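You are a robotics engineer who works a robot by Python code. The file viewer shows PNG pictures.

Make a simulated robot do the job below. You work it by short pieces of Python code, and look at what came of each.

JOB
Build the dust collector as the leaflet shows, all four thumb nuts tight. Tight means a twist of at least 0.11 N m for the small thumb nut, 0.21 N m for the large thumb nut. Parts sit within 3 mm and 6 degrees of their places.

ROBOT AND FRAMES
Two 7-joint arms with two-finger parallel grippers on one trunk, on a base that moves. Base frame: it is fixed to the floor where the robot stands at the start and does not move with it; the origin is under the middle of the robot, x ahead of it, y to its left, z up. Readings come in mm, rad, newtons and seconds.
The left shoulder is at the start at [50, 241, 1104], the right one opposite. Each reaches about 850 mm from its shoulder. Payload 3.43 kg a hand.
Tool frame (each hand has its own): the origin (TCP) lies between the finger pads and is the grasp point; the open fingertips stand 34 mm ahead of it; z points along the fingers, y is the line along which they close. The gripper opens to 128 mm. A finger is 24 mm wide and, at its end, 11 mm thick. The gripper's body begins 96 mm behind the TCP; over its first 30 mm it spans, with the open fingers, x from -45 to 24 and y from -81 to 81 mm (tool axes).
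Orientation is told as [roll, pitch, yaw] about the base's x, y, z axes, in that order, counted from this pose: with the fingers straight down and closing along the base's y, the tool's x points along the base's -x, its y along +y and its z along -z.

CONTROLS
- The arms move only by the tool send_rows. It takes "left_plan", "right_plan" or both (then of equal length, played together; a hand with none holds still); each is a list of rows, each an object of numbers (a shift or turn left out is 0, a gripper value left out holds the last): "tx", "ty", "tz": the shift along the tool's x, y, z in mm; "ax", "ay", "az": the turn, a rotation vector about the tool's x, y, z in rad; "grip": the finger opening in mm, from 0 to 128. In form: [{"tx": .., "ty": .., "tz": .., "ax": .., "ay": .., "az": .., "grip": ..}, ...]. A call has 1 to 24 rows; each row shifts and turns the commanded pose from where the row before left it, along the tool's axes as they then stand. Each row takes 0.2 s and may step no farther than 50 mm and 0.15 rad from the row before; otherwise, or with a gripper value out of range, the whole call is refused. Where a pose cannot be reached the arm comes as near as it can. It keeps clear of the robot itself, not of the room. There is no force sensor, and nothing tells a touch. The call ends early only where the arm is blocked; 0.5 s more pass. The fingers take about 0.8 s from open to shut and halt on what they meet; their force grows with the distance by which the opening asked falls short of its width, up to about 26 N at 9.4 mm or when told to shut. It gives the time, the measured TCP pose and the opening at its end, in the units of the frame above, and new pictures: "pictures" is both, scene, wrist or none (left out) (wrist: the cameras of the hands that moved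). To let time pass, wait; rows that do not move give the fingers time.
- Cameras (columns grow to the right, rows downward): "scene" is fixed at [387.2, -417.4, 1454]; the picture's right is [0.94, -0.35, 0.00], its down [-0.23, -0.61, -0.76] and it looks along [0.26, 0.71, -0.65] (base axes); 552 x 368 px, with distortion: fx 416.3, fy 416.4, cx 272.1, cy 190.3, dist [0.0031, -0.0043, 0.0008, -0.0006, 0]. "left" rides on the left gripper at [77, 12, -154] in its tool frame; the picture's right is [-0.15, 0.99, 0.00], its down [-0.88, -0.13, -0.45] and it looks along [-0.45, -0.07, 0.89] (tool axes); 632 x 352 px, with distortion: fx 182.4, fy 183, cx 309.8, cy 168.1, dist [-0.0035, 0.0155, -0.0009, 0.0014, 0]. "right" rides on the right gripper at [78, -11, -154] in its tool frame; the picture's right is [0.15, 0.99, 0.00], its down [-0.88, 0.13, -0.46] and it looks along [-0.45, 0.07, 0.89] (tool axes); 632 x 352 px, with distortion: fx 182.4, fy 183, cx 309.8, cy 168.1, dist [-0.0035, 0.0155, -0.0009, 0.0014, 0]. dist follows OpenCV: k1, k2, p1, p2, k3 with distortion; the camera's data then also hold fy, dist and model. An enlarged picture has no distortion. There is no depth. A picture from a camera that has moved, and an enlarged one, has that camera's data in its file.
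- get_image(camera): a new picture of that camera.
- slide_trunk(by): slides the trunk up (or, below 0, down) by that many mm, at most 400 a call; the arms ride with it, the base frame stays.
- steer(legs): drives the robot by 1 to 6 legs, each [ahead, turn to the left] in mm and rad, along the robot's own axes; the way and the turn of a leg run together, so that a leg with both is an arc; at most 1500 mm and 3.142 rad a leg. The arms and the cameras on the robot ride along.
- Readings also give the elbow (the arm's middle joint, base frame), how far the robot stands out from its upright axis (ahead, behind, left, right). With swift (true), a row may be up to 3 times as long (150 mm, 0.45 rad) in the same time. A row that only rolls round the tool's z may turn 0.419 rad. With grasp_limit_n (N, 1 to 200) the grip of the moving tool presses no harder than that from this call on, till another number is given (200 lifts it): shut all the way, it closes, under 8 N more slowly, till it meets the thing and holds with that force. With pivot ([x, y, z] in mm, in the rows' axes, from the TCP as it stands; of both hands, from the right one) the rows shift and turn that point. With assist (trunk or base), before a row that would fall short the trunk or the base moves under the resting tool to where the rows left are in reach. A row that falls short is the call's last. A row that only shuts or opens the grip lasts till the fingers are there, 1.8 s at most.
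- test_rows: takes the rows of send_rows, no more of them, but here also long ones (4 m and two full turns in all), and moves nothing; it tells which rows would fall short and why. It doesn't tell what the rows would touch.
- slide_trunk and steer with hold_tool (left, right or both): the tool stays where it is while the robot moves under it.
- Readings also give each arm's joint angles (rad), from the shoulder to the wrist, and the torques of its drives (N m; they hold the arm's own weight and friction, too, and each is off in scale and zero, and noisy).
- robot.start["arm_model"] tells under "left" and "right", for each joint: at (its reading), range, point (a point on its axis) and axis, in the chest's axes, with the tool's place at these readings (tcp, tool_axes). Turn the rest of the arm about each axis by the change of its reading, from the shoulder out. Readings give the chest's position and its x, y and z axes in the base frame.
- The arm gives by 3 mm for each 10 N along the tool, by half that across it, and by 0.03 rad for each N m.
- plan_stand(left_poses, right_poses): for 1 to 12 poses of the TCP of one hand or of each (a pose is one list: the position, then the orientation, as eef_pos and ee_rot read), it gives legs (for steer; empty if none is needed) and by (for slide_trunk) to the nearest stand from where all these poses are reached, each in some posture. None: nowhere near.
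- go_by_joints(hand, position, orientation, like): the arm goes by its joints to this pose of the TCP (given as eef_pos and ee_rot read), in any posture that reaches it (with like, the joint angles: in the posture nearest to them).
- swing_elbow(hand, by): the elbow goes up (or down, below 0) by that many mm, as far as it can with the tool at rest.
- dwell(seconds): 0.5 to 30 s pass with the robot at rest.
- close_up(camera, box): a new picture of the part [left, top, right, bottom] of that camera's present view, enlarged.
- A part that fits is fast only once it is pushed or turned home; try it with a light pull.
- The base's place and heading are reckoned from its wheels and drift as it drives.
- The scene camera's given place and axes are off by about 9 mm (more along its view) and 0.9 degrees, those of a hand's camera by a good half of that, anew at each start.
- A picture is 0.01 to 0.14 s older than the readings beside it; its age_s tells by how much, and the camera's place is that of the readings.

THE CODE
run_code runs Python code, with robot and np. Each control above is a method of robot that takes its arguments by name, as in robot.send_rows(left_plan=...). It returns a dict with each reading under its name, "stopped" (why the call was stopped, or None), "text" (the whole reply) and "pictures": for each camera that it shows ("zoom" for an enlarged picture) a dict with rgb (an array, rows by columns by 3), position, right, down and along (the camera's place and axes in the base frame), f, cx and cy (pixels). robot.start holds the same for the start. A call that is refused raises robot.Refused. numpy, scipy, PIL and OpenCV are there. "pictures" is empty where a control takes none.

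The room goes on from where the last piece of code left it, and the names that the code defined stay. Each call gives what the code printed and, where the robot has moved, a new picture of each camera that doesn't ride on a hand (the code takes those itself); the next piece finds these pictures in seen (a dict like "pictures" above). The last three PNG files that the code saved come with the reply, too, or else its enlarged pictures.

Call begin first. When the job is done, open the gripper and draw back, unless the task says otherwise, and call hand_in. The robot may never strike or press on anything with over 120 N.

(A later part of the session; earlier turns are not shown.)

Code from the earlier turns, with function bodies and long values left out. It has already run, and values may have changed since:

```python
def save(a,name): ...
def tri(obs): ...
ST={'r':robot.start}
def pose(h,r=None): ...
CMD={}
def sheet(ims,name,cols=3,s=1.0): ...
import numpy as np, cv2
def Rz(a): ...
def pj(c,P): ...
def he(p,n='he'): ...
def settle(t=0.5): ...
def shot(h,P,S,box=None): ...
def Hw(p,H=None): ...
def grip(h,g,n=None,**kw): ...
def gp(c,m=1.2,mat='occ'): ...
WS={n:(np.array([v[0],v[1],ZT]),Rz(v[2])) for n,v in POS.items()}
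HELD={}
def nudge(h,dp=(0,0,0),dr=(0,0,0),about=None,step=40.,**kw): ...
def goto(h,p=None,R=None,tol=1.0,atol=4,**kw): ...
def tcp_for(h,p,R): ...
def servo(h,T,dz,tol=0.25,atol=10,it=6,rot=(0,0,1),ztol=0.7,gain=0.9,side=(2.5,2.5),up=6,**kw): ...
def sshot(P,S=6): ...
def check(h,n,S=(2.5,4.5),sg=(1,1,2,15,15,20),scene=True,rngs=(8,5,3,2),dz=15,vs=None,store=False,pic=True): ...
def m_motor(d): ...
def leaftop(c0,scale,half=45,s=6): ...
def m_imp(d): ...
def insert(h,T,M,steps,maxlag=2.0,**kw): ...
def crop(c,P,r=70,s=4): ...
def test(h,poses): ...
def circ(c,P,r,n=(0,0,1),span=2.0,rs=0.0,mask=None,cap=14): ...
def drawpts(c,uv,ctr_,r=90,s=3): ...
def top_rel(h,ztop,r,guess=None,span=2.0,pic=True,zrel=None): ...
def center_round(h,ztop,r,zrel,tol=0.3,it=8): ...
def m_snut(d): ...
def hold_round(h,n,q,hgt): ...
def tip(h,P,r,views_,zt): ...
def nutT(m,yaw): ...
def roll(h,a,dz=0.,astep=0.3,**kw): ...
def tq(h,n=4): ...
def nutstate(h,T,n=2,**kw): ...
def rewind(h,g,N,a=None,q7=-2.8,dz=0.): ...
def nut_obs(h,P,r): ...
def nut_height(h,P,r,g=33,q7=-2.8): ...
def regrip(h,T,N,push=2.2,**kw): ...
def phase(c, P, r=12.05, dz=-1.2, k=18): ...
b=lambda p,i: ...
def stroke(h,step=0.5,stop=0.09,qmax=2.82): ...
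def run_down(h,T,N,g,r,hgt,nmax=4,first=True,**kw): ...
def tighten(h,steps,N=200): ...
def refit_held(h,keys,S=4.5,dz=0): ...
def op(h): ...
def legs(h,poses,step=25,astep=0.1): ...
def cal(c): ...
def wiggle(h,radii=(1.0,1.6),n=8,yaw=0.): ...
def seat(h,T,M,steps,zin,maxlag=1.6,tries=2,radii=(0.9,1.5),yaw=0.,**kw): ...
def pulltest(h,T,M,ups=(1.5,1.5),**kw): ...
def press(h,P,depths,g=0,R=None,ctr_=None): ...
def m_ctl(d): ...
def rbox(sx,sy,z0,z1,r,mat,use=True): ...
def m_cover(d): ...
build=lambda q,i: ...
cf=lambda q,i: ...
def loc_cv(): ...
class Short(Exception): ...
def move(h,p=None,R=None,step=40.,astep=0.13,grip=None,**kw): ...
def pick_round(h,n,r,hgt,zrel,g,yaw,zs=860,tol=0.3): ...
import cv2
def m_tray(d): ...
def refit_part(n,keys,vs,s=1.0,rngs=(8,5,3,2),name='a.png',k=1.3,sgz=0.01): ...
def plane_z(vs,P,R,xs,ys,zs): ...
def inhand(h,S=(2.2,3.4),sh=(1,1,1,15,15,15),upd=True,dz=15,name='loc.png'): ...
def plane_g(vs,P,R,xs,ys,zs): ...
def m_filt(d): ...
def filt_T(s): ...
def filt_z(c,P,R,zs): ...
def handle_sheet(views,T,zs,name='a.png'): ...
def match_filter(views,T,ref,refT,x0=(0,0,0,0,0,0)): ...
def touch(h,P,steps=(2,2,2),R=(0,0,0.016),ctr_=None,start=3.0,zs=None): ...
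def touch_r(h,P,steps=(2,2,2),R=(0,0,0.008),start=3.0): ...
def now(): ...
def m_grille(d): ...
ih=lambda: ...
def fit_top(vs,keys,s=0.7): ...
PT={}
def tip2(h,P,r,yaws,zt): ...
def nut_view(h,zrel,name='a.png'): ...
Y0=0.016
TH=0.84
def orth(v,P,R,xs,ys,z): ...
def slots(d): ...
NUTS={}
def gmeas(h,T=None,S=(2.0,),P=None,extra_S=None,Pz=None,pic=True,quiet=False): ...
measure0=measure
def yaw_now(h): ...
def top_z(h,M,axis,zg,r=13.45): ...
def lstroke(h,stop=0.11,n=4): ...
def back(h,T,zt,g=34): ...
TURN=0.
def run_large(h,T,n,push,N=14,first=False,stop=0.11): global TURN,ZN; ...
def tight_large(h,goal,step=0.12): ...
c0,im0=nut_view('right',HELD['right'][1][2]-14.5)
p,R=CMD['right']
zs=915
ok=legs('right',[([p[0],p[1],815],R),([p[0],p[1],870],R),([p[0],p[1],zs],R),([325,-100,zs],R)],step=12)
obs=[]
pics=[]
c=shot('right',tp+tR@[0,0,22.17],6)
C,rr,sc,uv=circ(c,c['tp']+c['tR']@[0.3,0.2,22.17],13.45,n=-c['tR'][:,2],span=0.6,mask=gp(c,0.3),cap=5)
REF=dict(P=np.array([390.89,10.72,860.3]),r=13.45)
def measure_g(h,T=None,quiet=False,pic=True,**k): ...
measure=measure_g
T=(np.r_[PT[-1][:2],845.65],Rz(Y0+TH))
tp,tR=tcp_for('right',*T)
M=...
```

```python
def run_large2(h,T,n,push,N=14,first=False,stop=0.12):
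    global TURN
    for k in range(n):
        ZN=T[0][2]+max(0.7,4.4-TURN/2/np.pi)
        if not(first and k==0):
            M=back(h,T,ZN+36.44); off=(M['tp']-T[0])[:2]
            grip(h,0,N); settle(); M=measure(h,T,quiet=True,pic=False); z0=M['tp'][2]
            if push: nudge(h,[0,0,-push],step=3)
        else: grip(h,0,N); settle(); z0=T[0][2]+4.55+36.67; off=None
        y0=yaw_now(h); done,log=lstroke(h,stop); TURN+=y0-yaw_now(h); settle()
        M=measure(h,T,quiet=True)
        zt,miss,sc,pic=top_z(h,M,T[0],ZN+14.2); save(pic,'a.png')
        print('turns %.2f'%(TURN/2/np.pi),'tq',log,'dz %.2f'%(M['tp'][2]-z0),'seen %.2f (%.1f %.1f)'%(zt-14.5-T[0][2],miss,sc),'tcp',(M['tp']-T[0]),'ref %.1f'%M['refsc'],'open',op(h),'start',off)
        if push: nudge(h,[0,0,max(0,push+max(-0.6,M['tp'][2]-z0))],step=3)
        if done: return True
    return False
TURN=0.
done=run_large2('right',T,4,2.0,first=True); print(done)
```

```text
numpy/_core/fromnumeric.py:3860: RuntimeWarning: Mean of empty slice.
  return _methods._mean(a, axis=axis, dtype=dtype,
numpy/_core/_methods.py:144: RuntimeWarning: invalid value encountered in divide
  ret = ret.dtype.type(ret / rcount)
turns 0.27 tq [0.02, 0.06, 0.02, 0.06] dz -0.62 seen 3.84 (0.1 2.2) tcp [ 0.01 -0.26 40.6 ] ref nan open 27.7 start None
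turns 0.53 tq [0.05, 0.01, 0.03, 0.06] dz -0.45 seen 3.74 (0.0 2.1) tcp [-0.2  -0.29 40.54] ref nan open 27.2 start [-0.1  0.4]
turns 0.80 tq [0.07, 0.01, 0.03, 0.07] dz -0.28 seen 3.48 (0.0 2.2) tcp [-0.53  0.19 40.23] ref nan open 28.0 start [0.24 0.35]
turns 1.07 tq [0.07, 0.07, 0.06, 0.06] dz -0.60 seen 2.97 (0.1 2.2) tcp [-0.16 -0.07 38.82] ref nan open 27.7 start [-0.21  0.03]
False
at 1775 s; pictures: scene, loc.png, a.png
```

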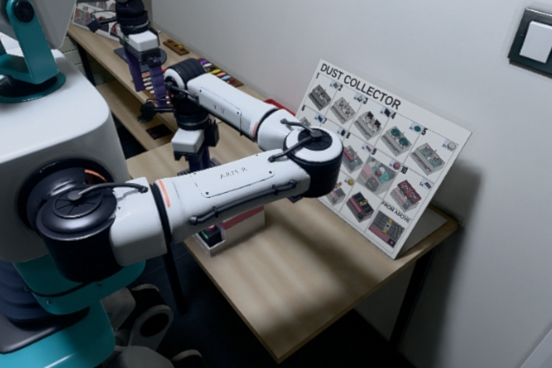

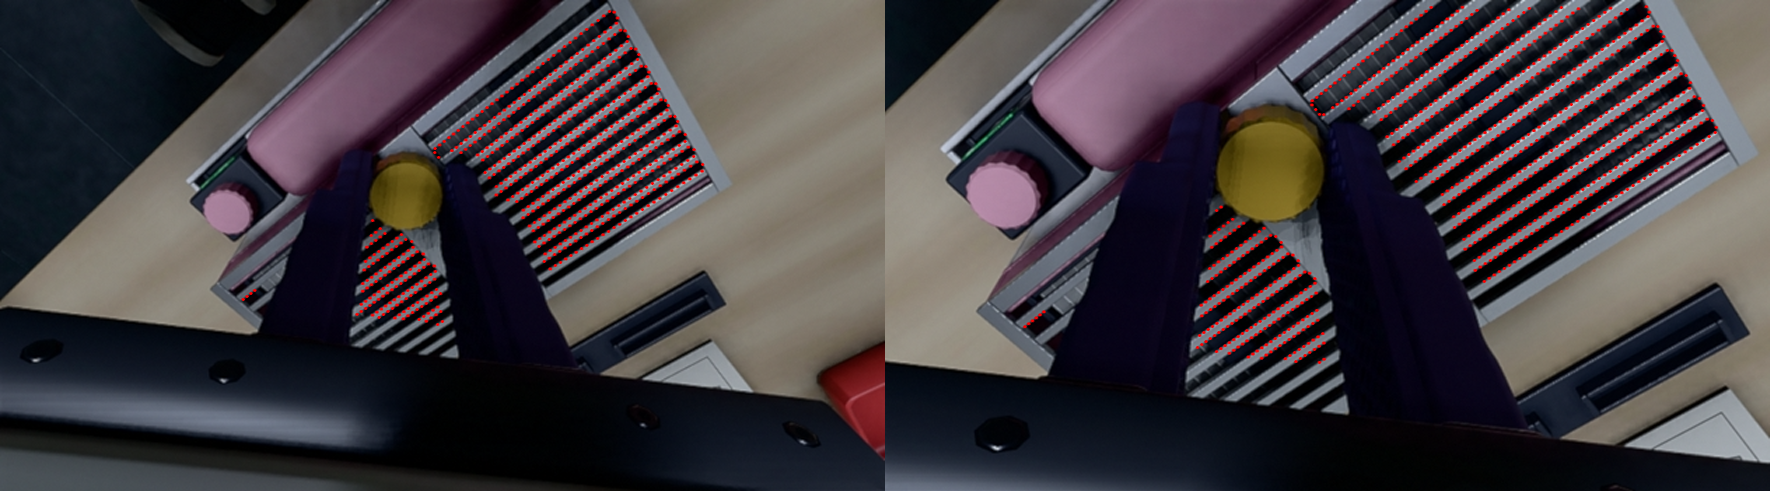

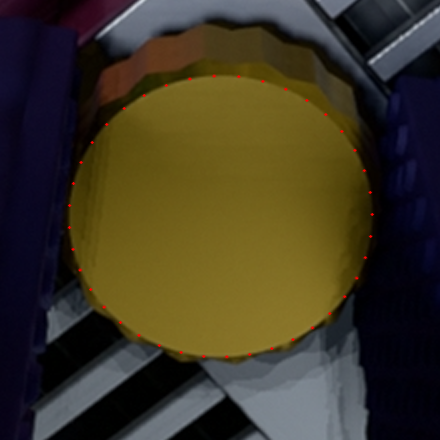

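```python
import warnings; warnings.filterwarnings('ignore')
done=run_large2('right',T,7,1.0); print(done)
```

```text
turns 1.34 tq [0.04, 0.03, 0.04, 0.01] dz -0.34 seen 2.92 (0.1 2.2) tcp [-0.18 -0.2  38.7 ] ref nan open 28.3 start [0.01 0.04]
turns 1.60 tq [0.03, 0.02, 0.03, 0.05] dz -0.41 seen 2.58 (0.1 2.2) tcp [ 0.06 -0.18 39.41] ref nan open 28.2 start [0.24 0.27]
turns 1.87 tq [0.09, 0.05, 0.06, 0.05] dz -0.20 seen 2.28 (0.1 2.1) tcp [-0.44  0.18 39.22] ref nan open 28.2 start [-0.07 -0.27]
turns 2.14 tq [0.04, 0.03, 0.03, 0.06] dz -0.34 seen 2.14 (0.0 2.2) tcp [-0.58  0.27 37.85] ref nan open 28.0 start [-0.59 -0.18]
turns 2.41 tq [0.05, 0.01, 0.03, 0.05] dz -0.34 seen 1.79 (0.0 2.2) tcp [-0.06 -0.43 38.69] ref nan open 27.6 start [ 0.71 -0.11]
turns 2.67 tq [0.05, 0.03, 0.03, 0.06] dz -0.37 seen 1.57 (0.0 2.1) tcp [-0.06 -0.09 38.41] ref nan open 27.5 start [-0.19  0.31]
turns 2.94 tq [0.07, 0.07, 0.05, 0.03] dz -0.33 seen 1.29 (0.0 2.1) tcp [ 0.04 -0.41 37.06] ref nan open 27.4 start [0.53 0.04]
False
at 1844 s; pictures: scene, loc.png, a.png
```

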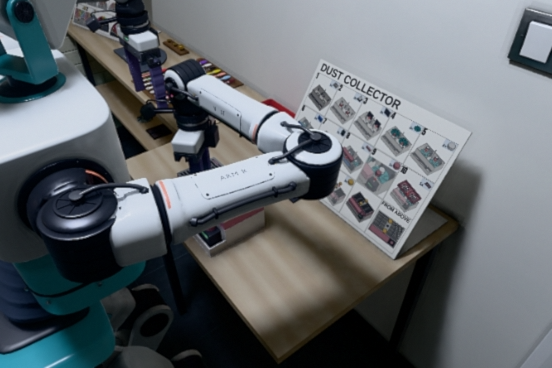

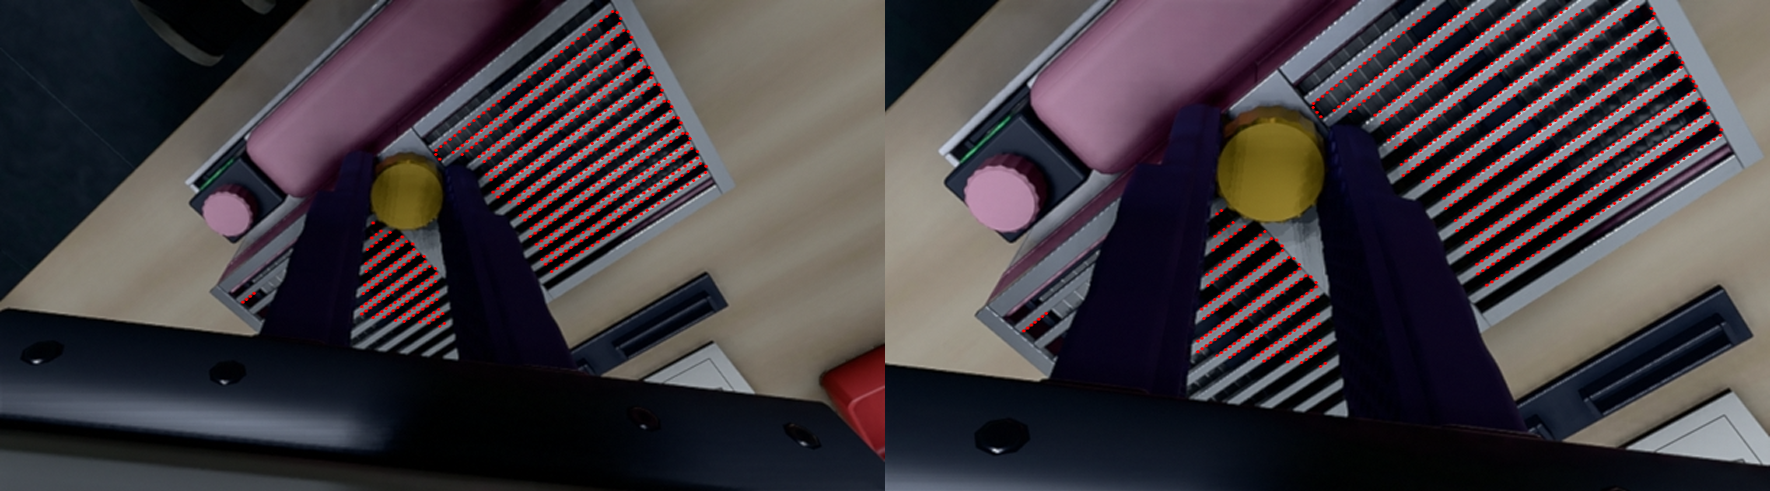

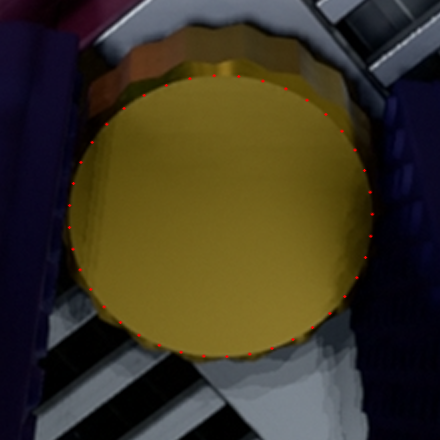

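```python
if not done: done=run_large2('right',T,7,0.8)
print(done,yaw_now('right'))
```

```text
turns 3.21 tq [0.04, 0.03, 0.05, 0.01] dz -0.42 seen 1.10 (0.0 2.1) tcp [-0.11 -0.19 37.08] ref nan open 28.0 start [0.3  0.14]
turns 3.48 tq [0.03, 0.03, 0.1, 0.03] dz -0.16 seen 0.71 (0.0 2.2) tcp [-0.15 -0.19 36.72] ref nan open 28.4 start [ 0.57 -0.03]
turns 3.74 tq [0.04, 0.0, 0.06, 0.01] dz -0.20 seen 0.51 (0.0 2.1) tcp [-0.21 -0.15 36.87] ref nan open 28.4 start [0.23 0.13]
turns 4.01 tq [0.06, 0.09, 0.06, 0.14] dz -0.30 seen 0.26 (0.0 2.2) tcp [-0.64  0.3  36.38] ref nan open 28.4 start [-0.18 -0.44]
turns 4.14 tq [0.17, 0.21] dz -0.84 seen 1.02 (0.2 2.5) tcp [ 0.03 -0.54 35.68] ref 2.6 open 28.0 start [0.36 0.02]
True 0.016000000000001544
at 1891 s; pictures: scene, loc.png, a.png
```

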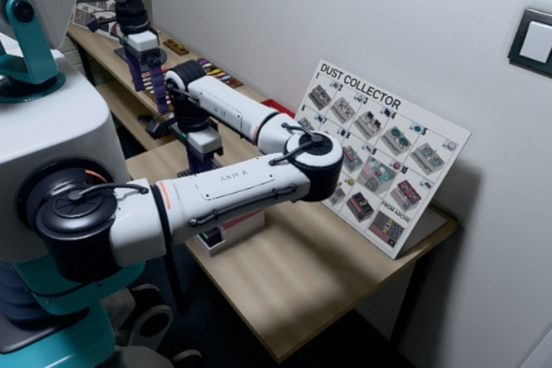

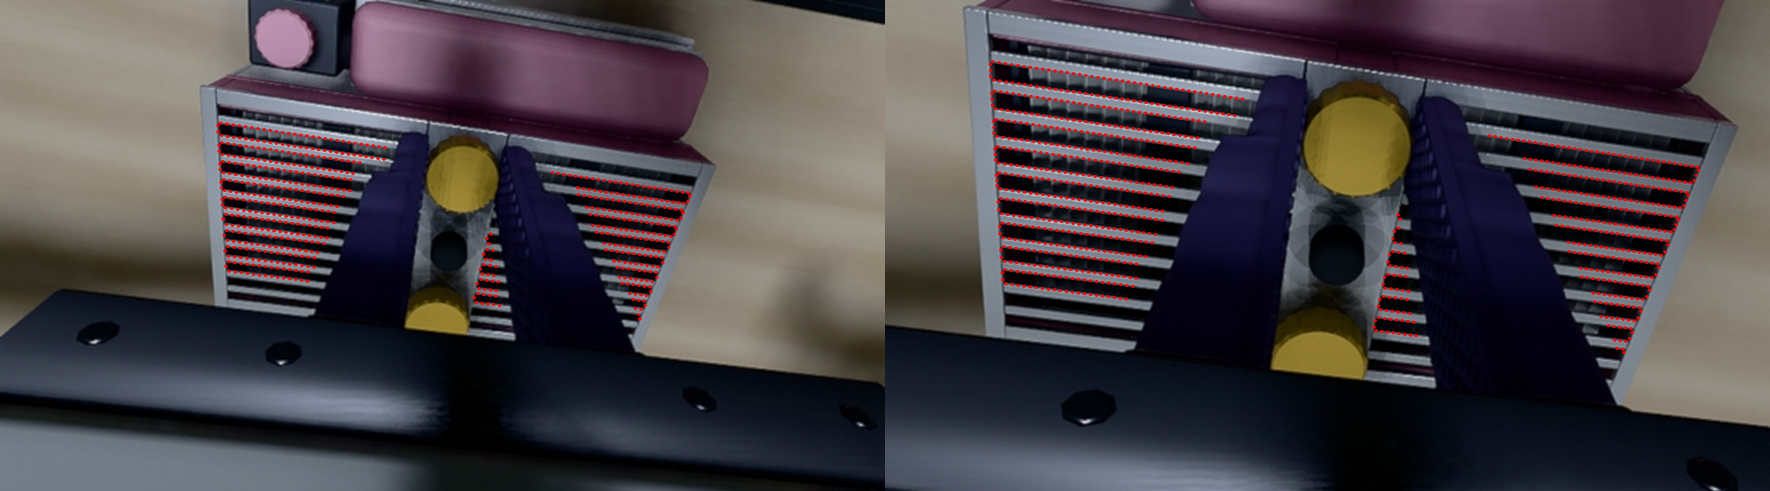

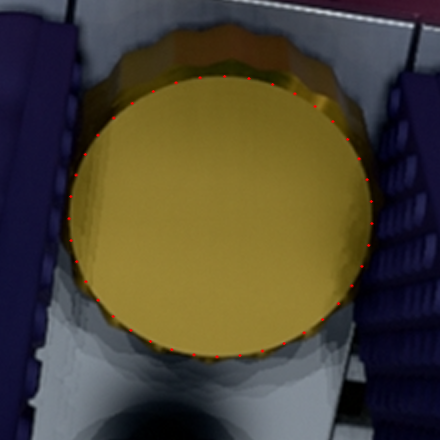

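```python
ZN=T[0][2]+0.7
M=back('right',T,ZN+36.44); print((M['tp']-T[0]))
grip('right',0,200); settle()
last=tight_large('right',0.41)
if np.mean(last[-3:])<0.41:
    M=back('right',T,ZN+36.44); print((M['tp']-T[0]))
    grip('right',0,200); settle()
    last=tight_large('right',0.41)
```

```text
[ 0.41  0.44 37.2 ]
turn 0.12 tq 0.27 rest [0.18] 27.7
turn 0.24 tq 0.27 rest [0.19] 27.7
turn 0.36 tq 0.30 rest [0.18] 27.7
turn 0.48 tq 0.30 rest [0.12] 27.7
turn 0.60 tq 0.29 rest [0.18] 27.8
turn 0.72 tq 0.27 rest [0.14] 27.8
turn 0.84 tq 0.35 rest [0.2] 27.9
turn 0.96 tq 0.30 rest [0.15] 28.3
turn 1.08 tq 0.23 rest [0.15] 28.3
turn 1.20 tq 0.25 rest [0.16] 28.1
turn 1.32 tq 0.17 rest [0.07] 27.4
turn 1.44 tq 0.23 rest [0.13] 27.2
turn 1.56 tq 0.37 rest [0.22] 27.1
turn 1.68 tq 0.36 rest [0.22] 27.2
[-0.07  0.58 37.14]
turn 0.12 tq 0.31 rest [0.23] 27.4
turn 0.24 tq 0.44 rest [0.28] 27.2
turn 0.36 tq 0.47 rest [0.29] 27.3
turn 0.48 tq 0.33 rest [0.26] 27.8
at 1921 s; pictures: scene, a.png
```

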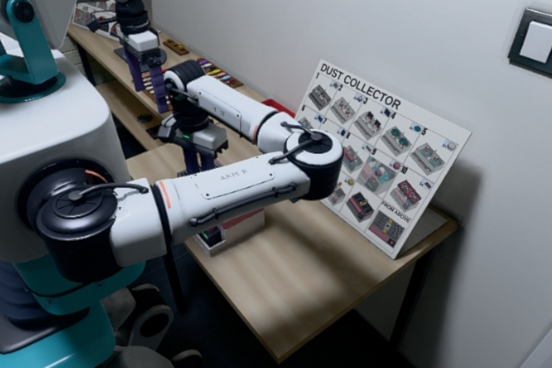

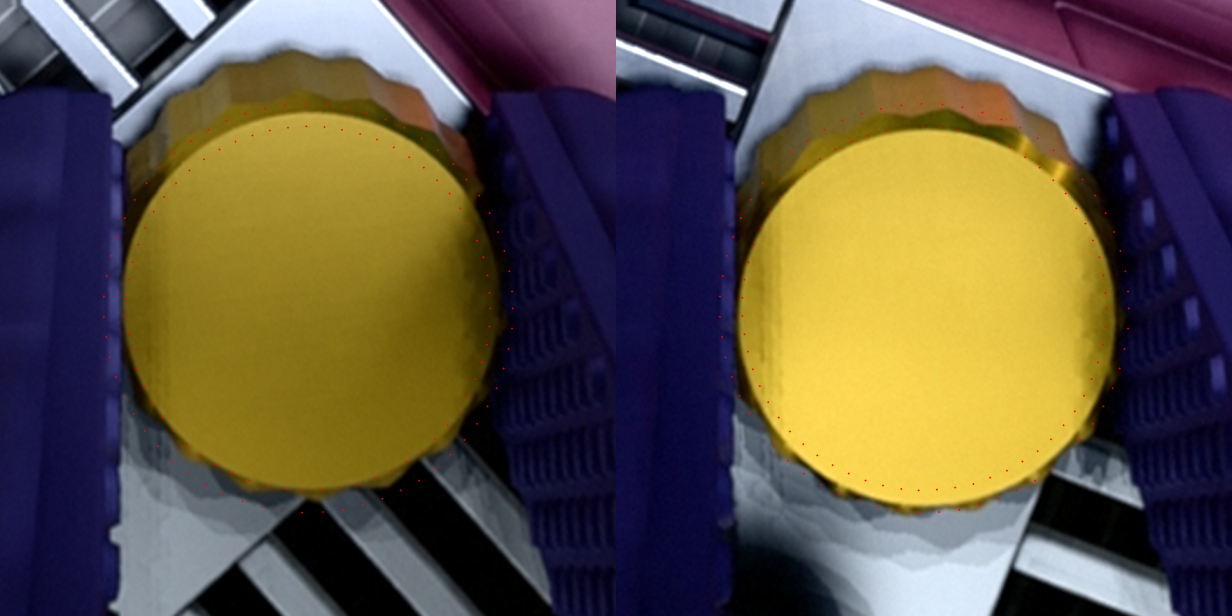

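```python
grip('right',35); settle(); del HELD['right']; WS['N2']=(np.r_[T[0][:2],845.65],np.eye(3)); NUTS['N2']=np.r_[T[0][:2],860.3]
nudge('right',[0,0,28],step=6)
P1=np.array([390.89,10.72,845.65])
move('right',[P1[0],P1[1],912],[0,0,0.4],grip=37); goto('right',[P1[0],P1[1],901]); settle()
M=gmeas('right',None,S=(2.0,3.0),pic=False); nudge('right',np.r_[(P1-M['tp'])[:2],0],step=3); settle()
M=gmeas('right',None,S=(2.0,3.0),pic=False); print(M['tp']-P1)
nudge('right',np.r_[0.6*(P1-M['tp'])[:2],P1[2]+37-M['tp'][2]],step=4); settle()
M=gmeas('right',None,S=(2.0,3.0),pic=False); print(M['tp']-P1)
def wview():
    M=gmeas('right',None,S=(2.0,3.0),extra_S=6,Pz=[P1+[0,0,14]],pic=False,quiet=True); xs=np.arange(-20,20,.06)
    im=orth(M['vs'][-1],P1,np.eye(3),xs,xs,13.4); return np.clip(im/np.percentile(im,99)*255,0,255).astype(np.uint8)
ia=wview(); grip('right',0,200); settle()
for k in range(4):
    r=roll('right',0.05); t_=r['right_joint torques'][6]; print(t_,r['right_opening'])
    if t_>0.38: break
grip('right',37); settle(); ib=wview(); save(np.hstack([ia,ib]),'a.png')
```

```text
med 0.22 n 4524 d [0.9, 0.5, 0.0, 1.4, -1.1, -7.6]
med 0.22 n 4508 d [1.8, 0.4, -0.3, 1.2, -1.9, -7.5]
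[ 0.08  0.97 54.  ]
med 0.25 n 4623 d [0.9, 0.2, 0.3, 1.2, -1.1, -8.0]
[-0.35 -1.01 37.2 ]
0.21 28.3
0.2 28.2
0.19 27.9
0.11 27.7
at 1935 s; pictures: scene, a.png
```

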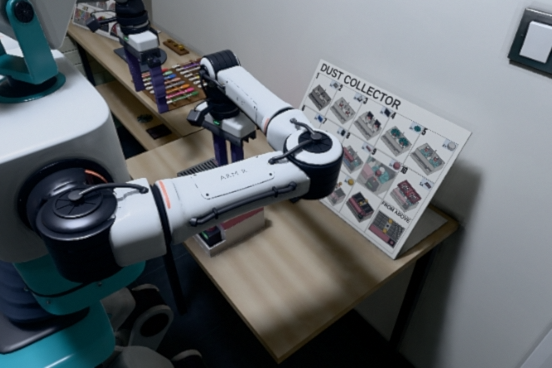

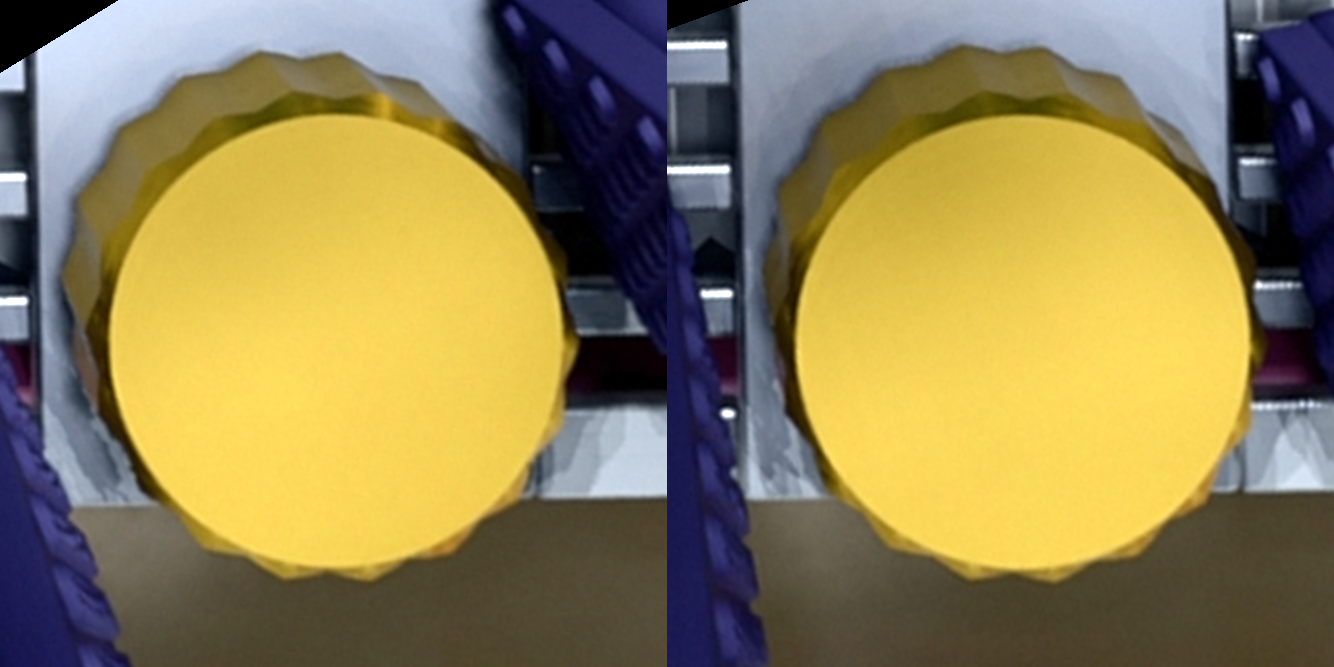

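```python
grip('right',0,200); settle()
for k in range(10):
    if yaw_now('right')<Y0-0.7: break
    r=roll('right',0.06); t_=r['right_joint torques'][6]; print(t_,r['right_opening'])
    if t_>0.37: break
grip('right',37); settle(); ic=wview(); save(np.hstack([ia,ic]),'a.png')
```

```text
0.16 27.4
0.23 27.1
0.42 27.0
at 1939 s; pictures: scene, a.png
```

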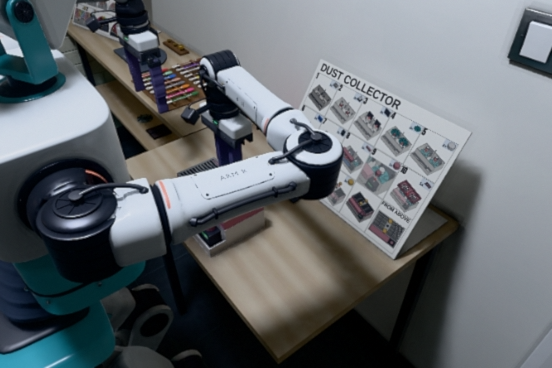

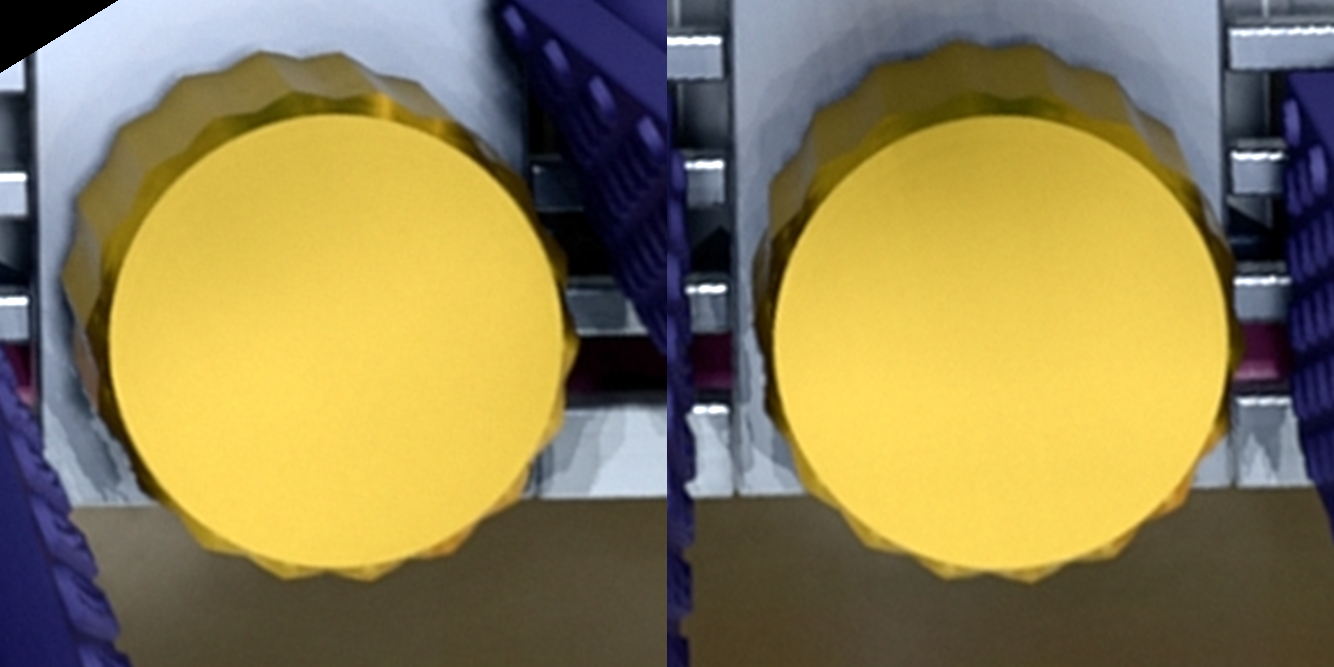

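```python
measure=measure0
nudge('right',[0,0,30],step=6); p,R=CMD['right']; move('right',[p[0],p[1],950])
goto('right',[375,10,965],[0,0,0.016],grip=128); settle()
c=shot('right',Hw([-22,0,835]),2.9)
xs=np.arange(-105,65,.2); ys=np.arange(-120,120,.2)
top=np.clip(orth(c,Hw([0,0,0]),Rz(0.016),xs,ys,845),0,255).astype(np.uint8)[::-1,::-1]
save(np.ascontiguousarray(top),'a.png')
move('right',[330,-200,990],[0,0,0]); goto('right',[300,-400,1000],[0,0,0]); settle()
s1=sshot(Hw([-20,0,815]),4.0); save(cv2.resize(s1['rgb'],None,fx=2.2,fy=2.2,interpolation=cv2.INTER_CUBIC),'b.png')
g=robot.get_image(camera='scene')['pictures']['scene']['rgb']
save(cv2.resize(np.hstack([robot.start['pictures']['scene']['rgb'],g]),None,fx=1.6,fy=1.6,interpolation=cv2.INTER_CUBIC),'c.png')
print(pose('left')[0],pose('right')[0],op('left'),op('right'))
```

```text
[340.09 290.03 980.2 ] [ 298.95 -401.24 1000.6 ] 127.7 127.9
at 1950 s; pictures: scene, a.png, b.png, c.png
```

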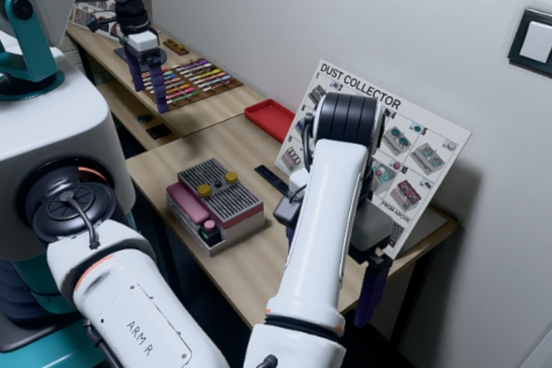

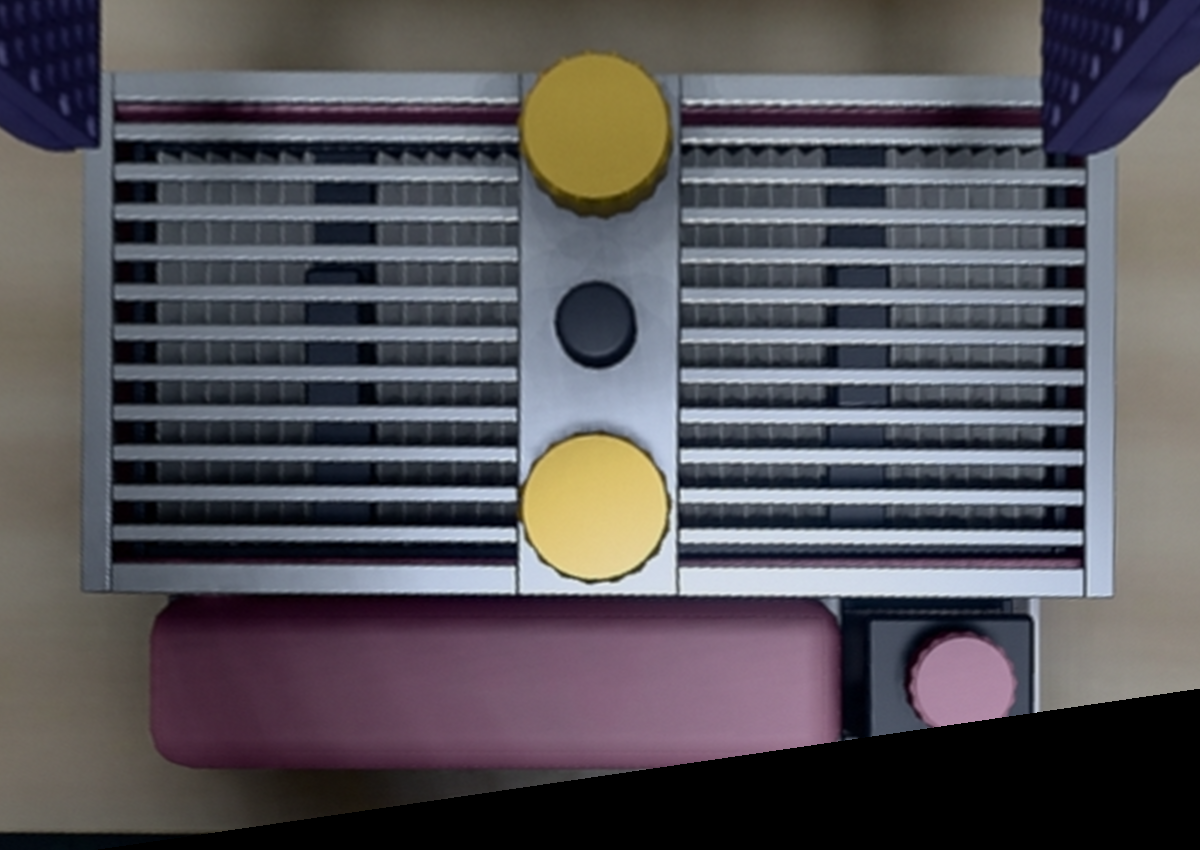

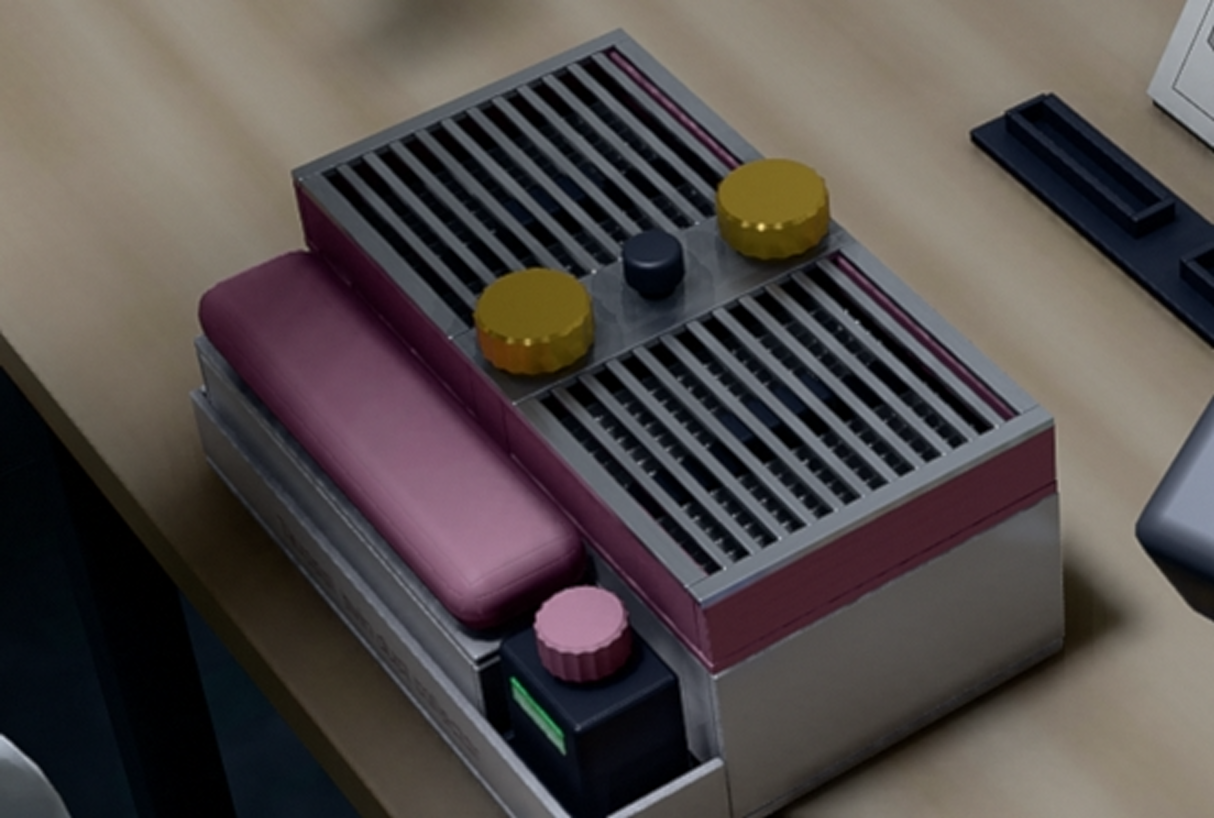

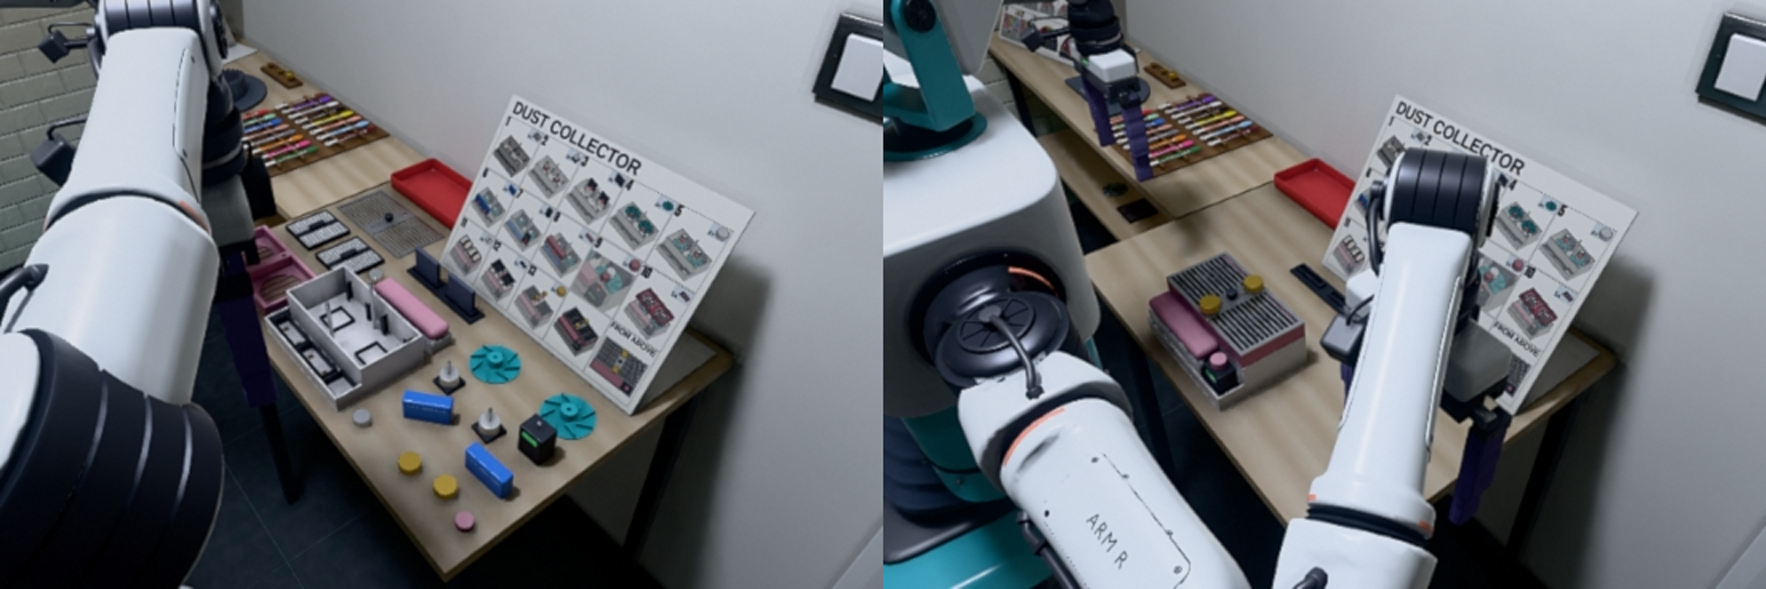

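Request:
hand_in()

```text
Handed in.
```

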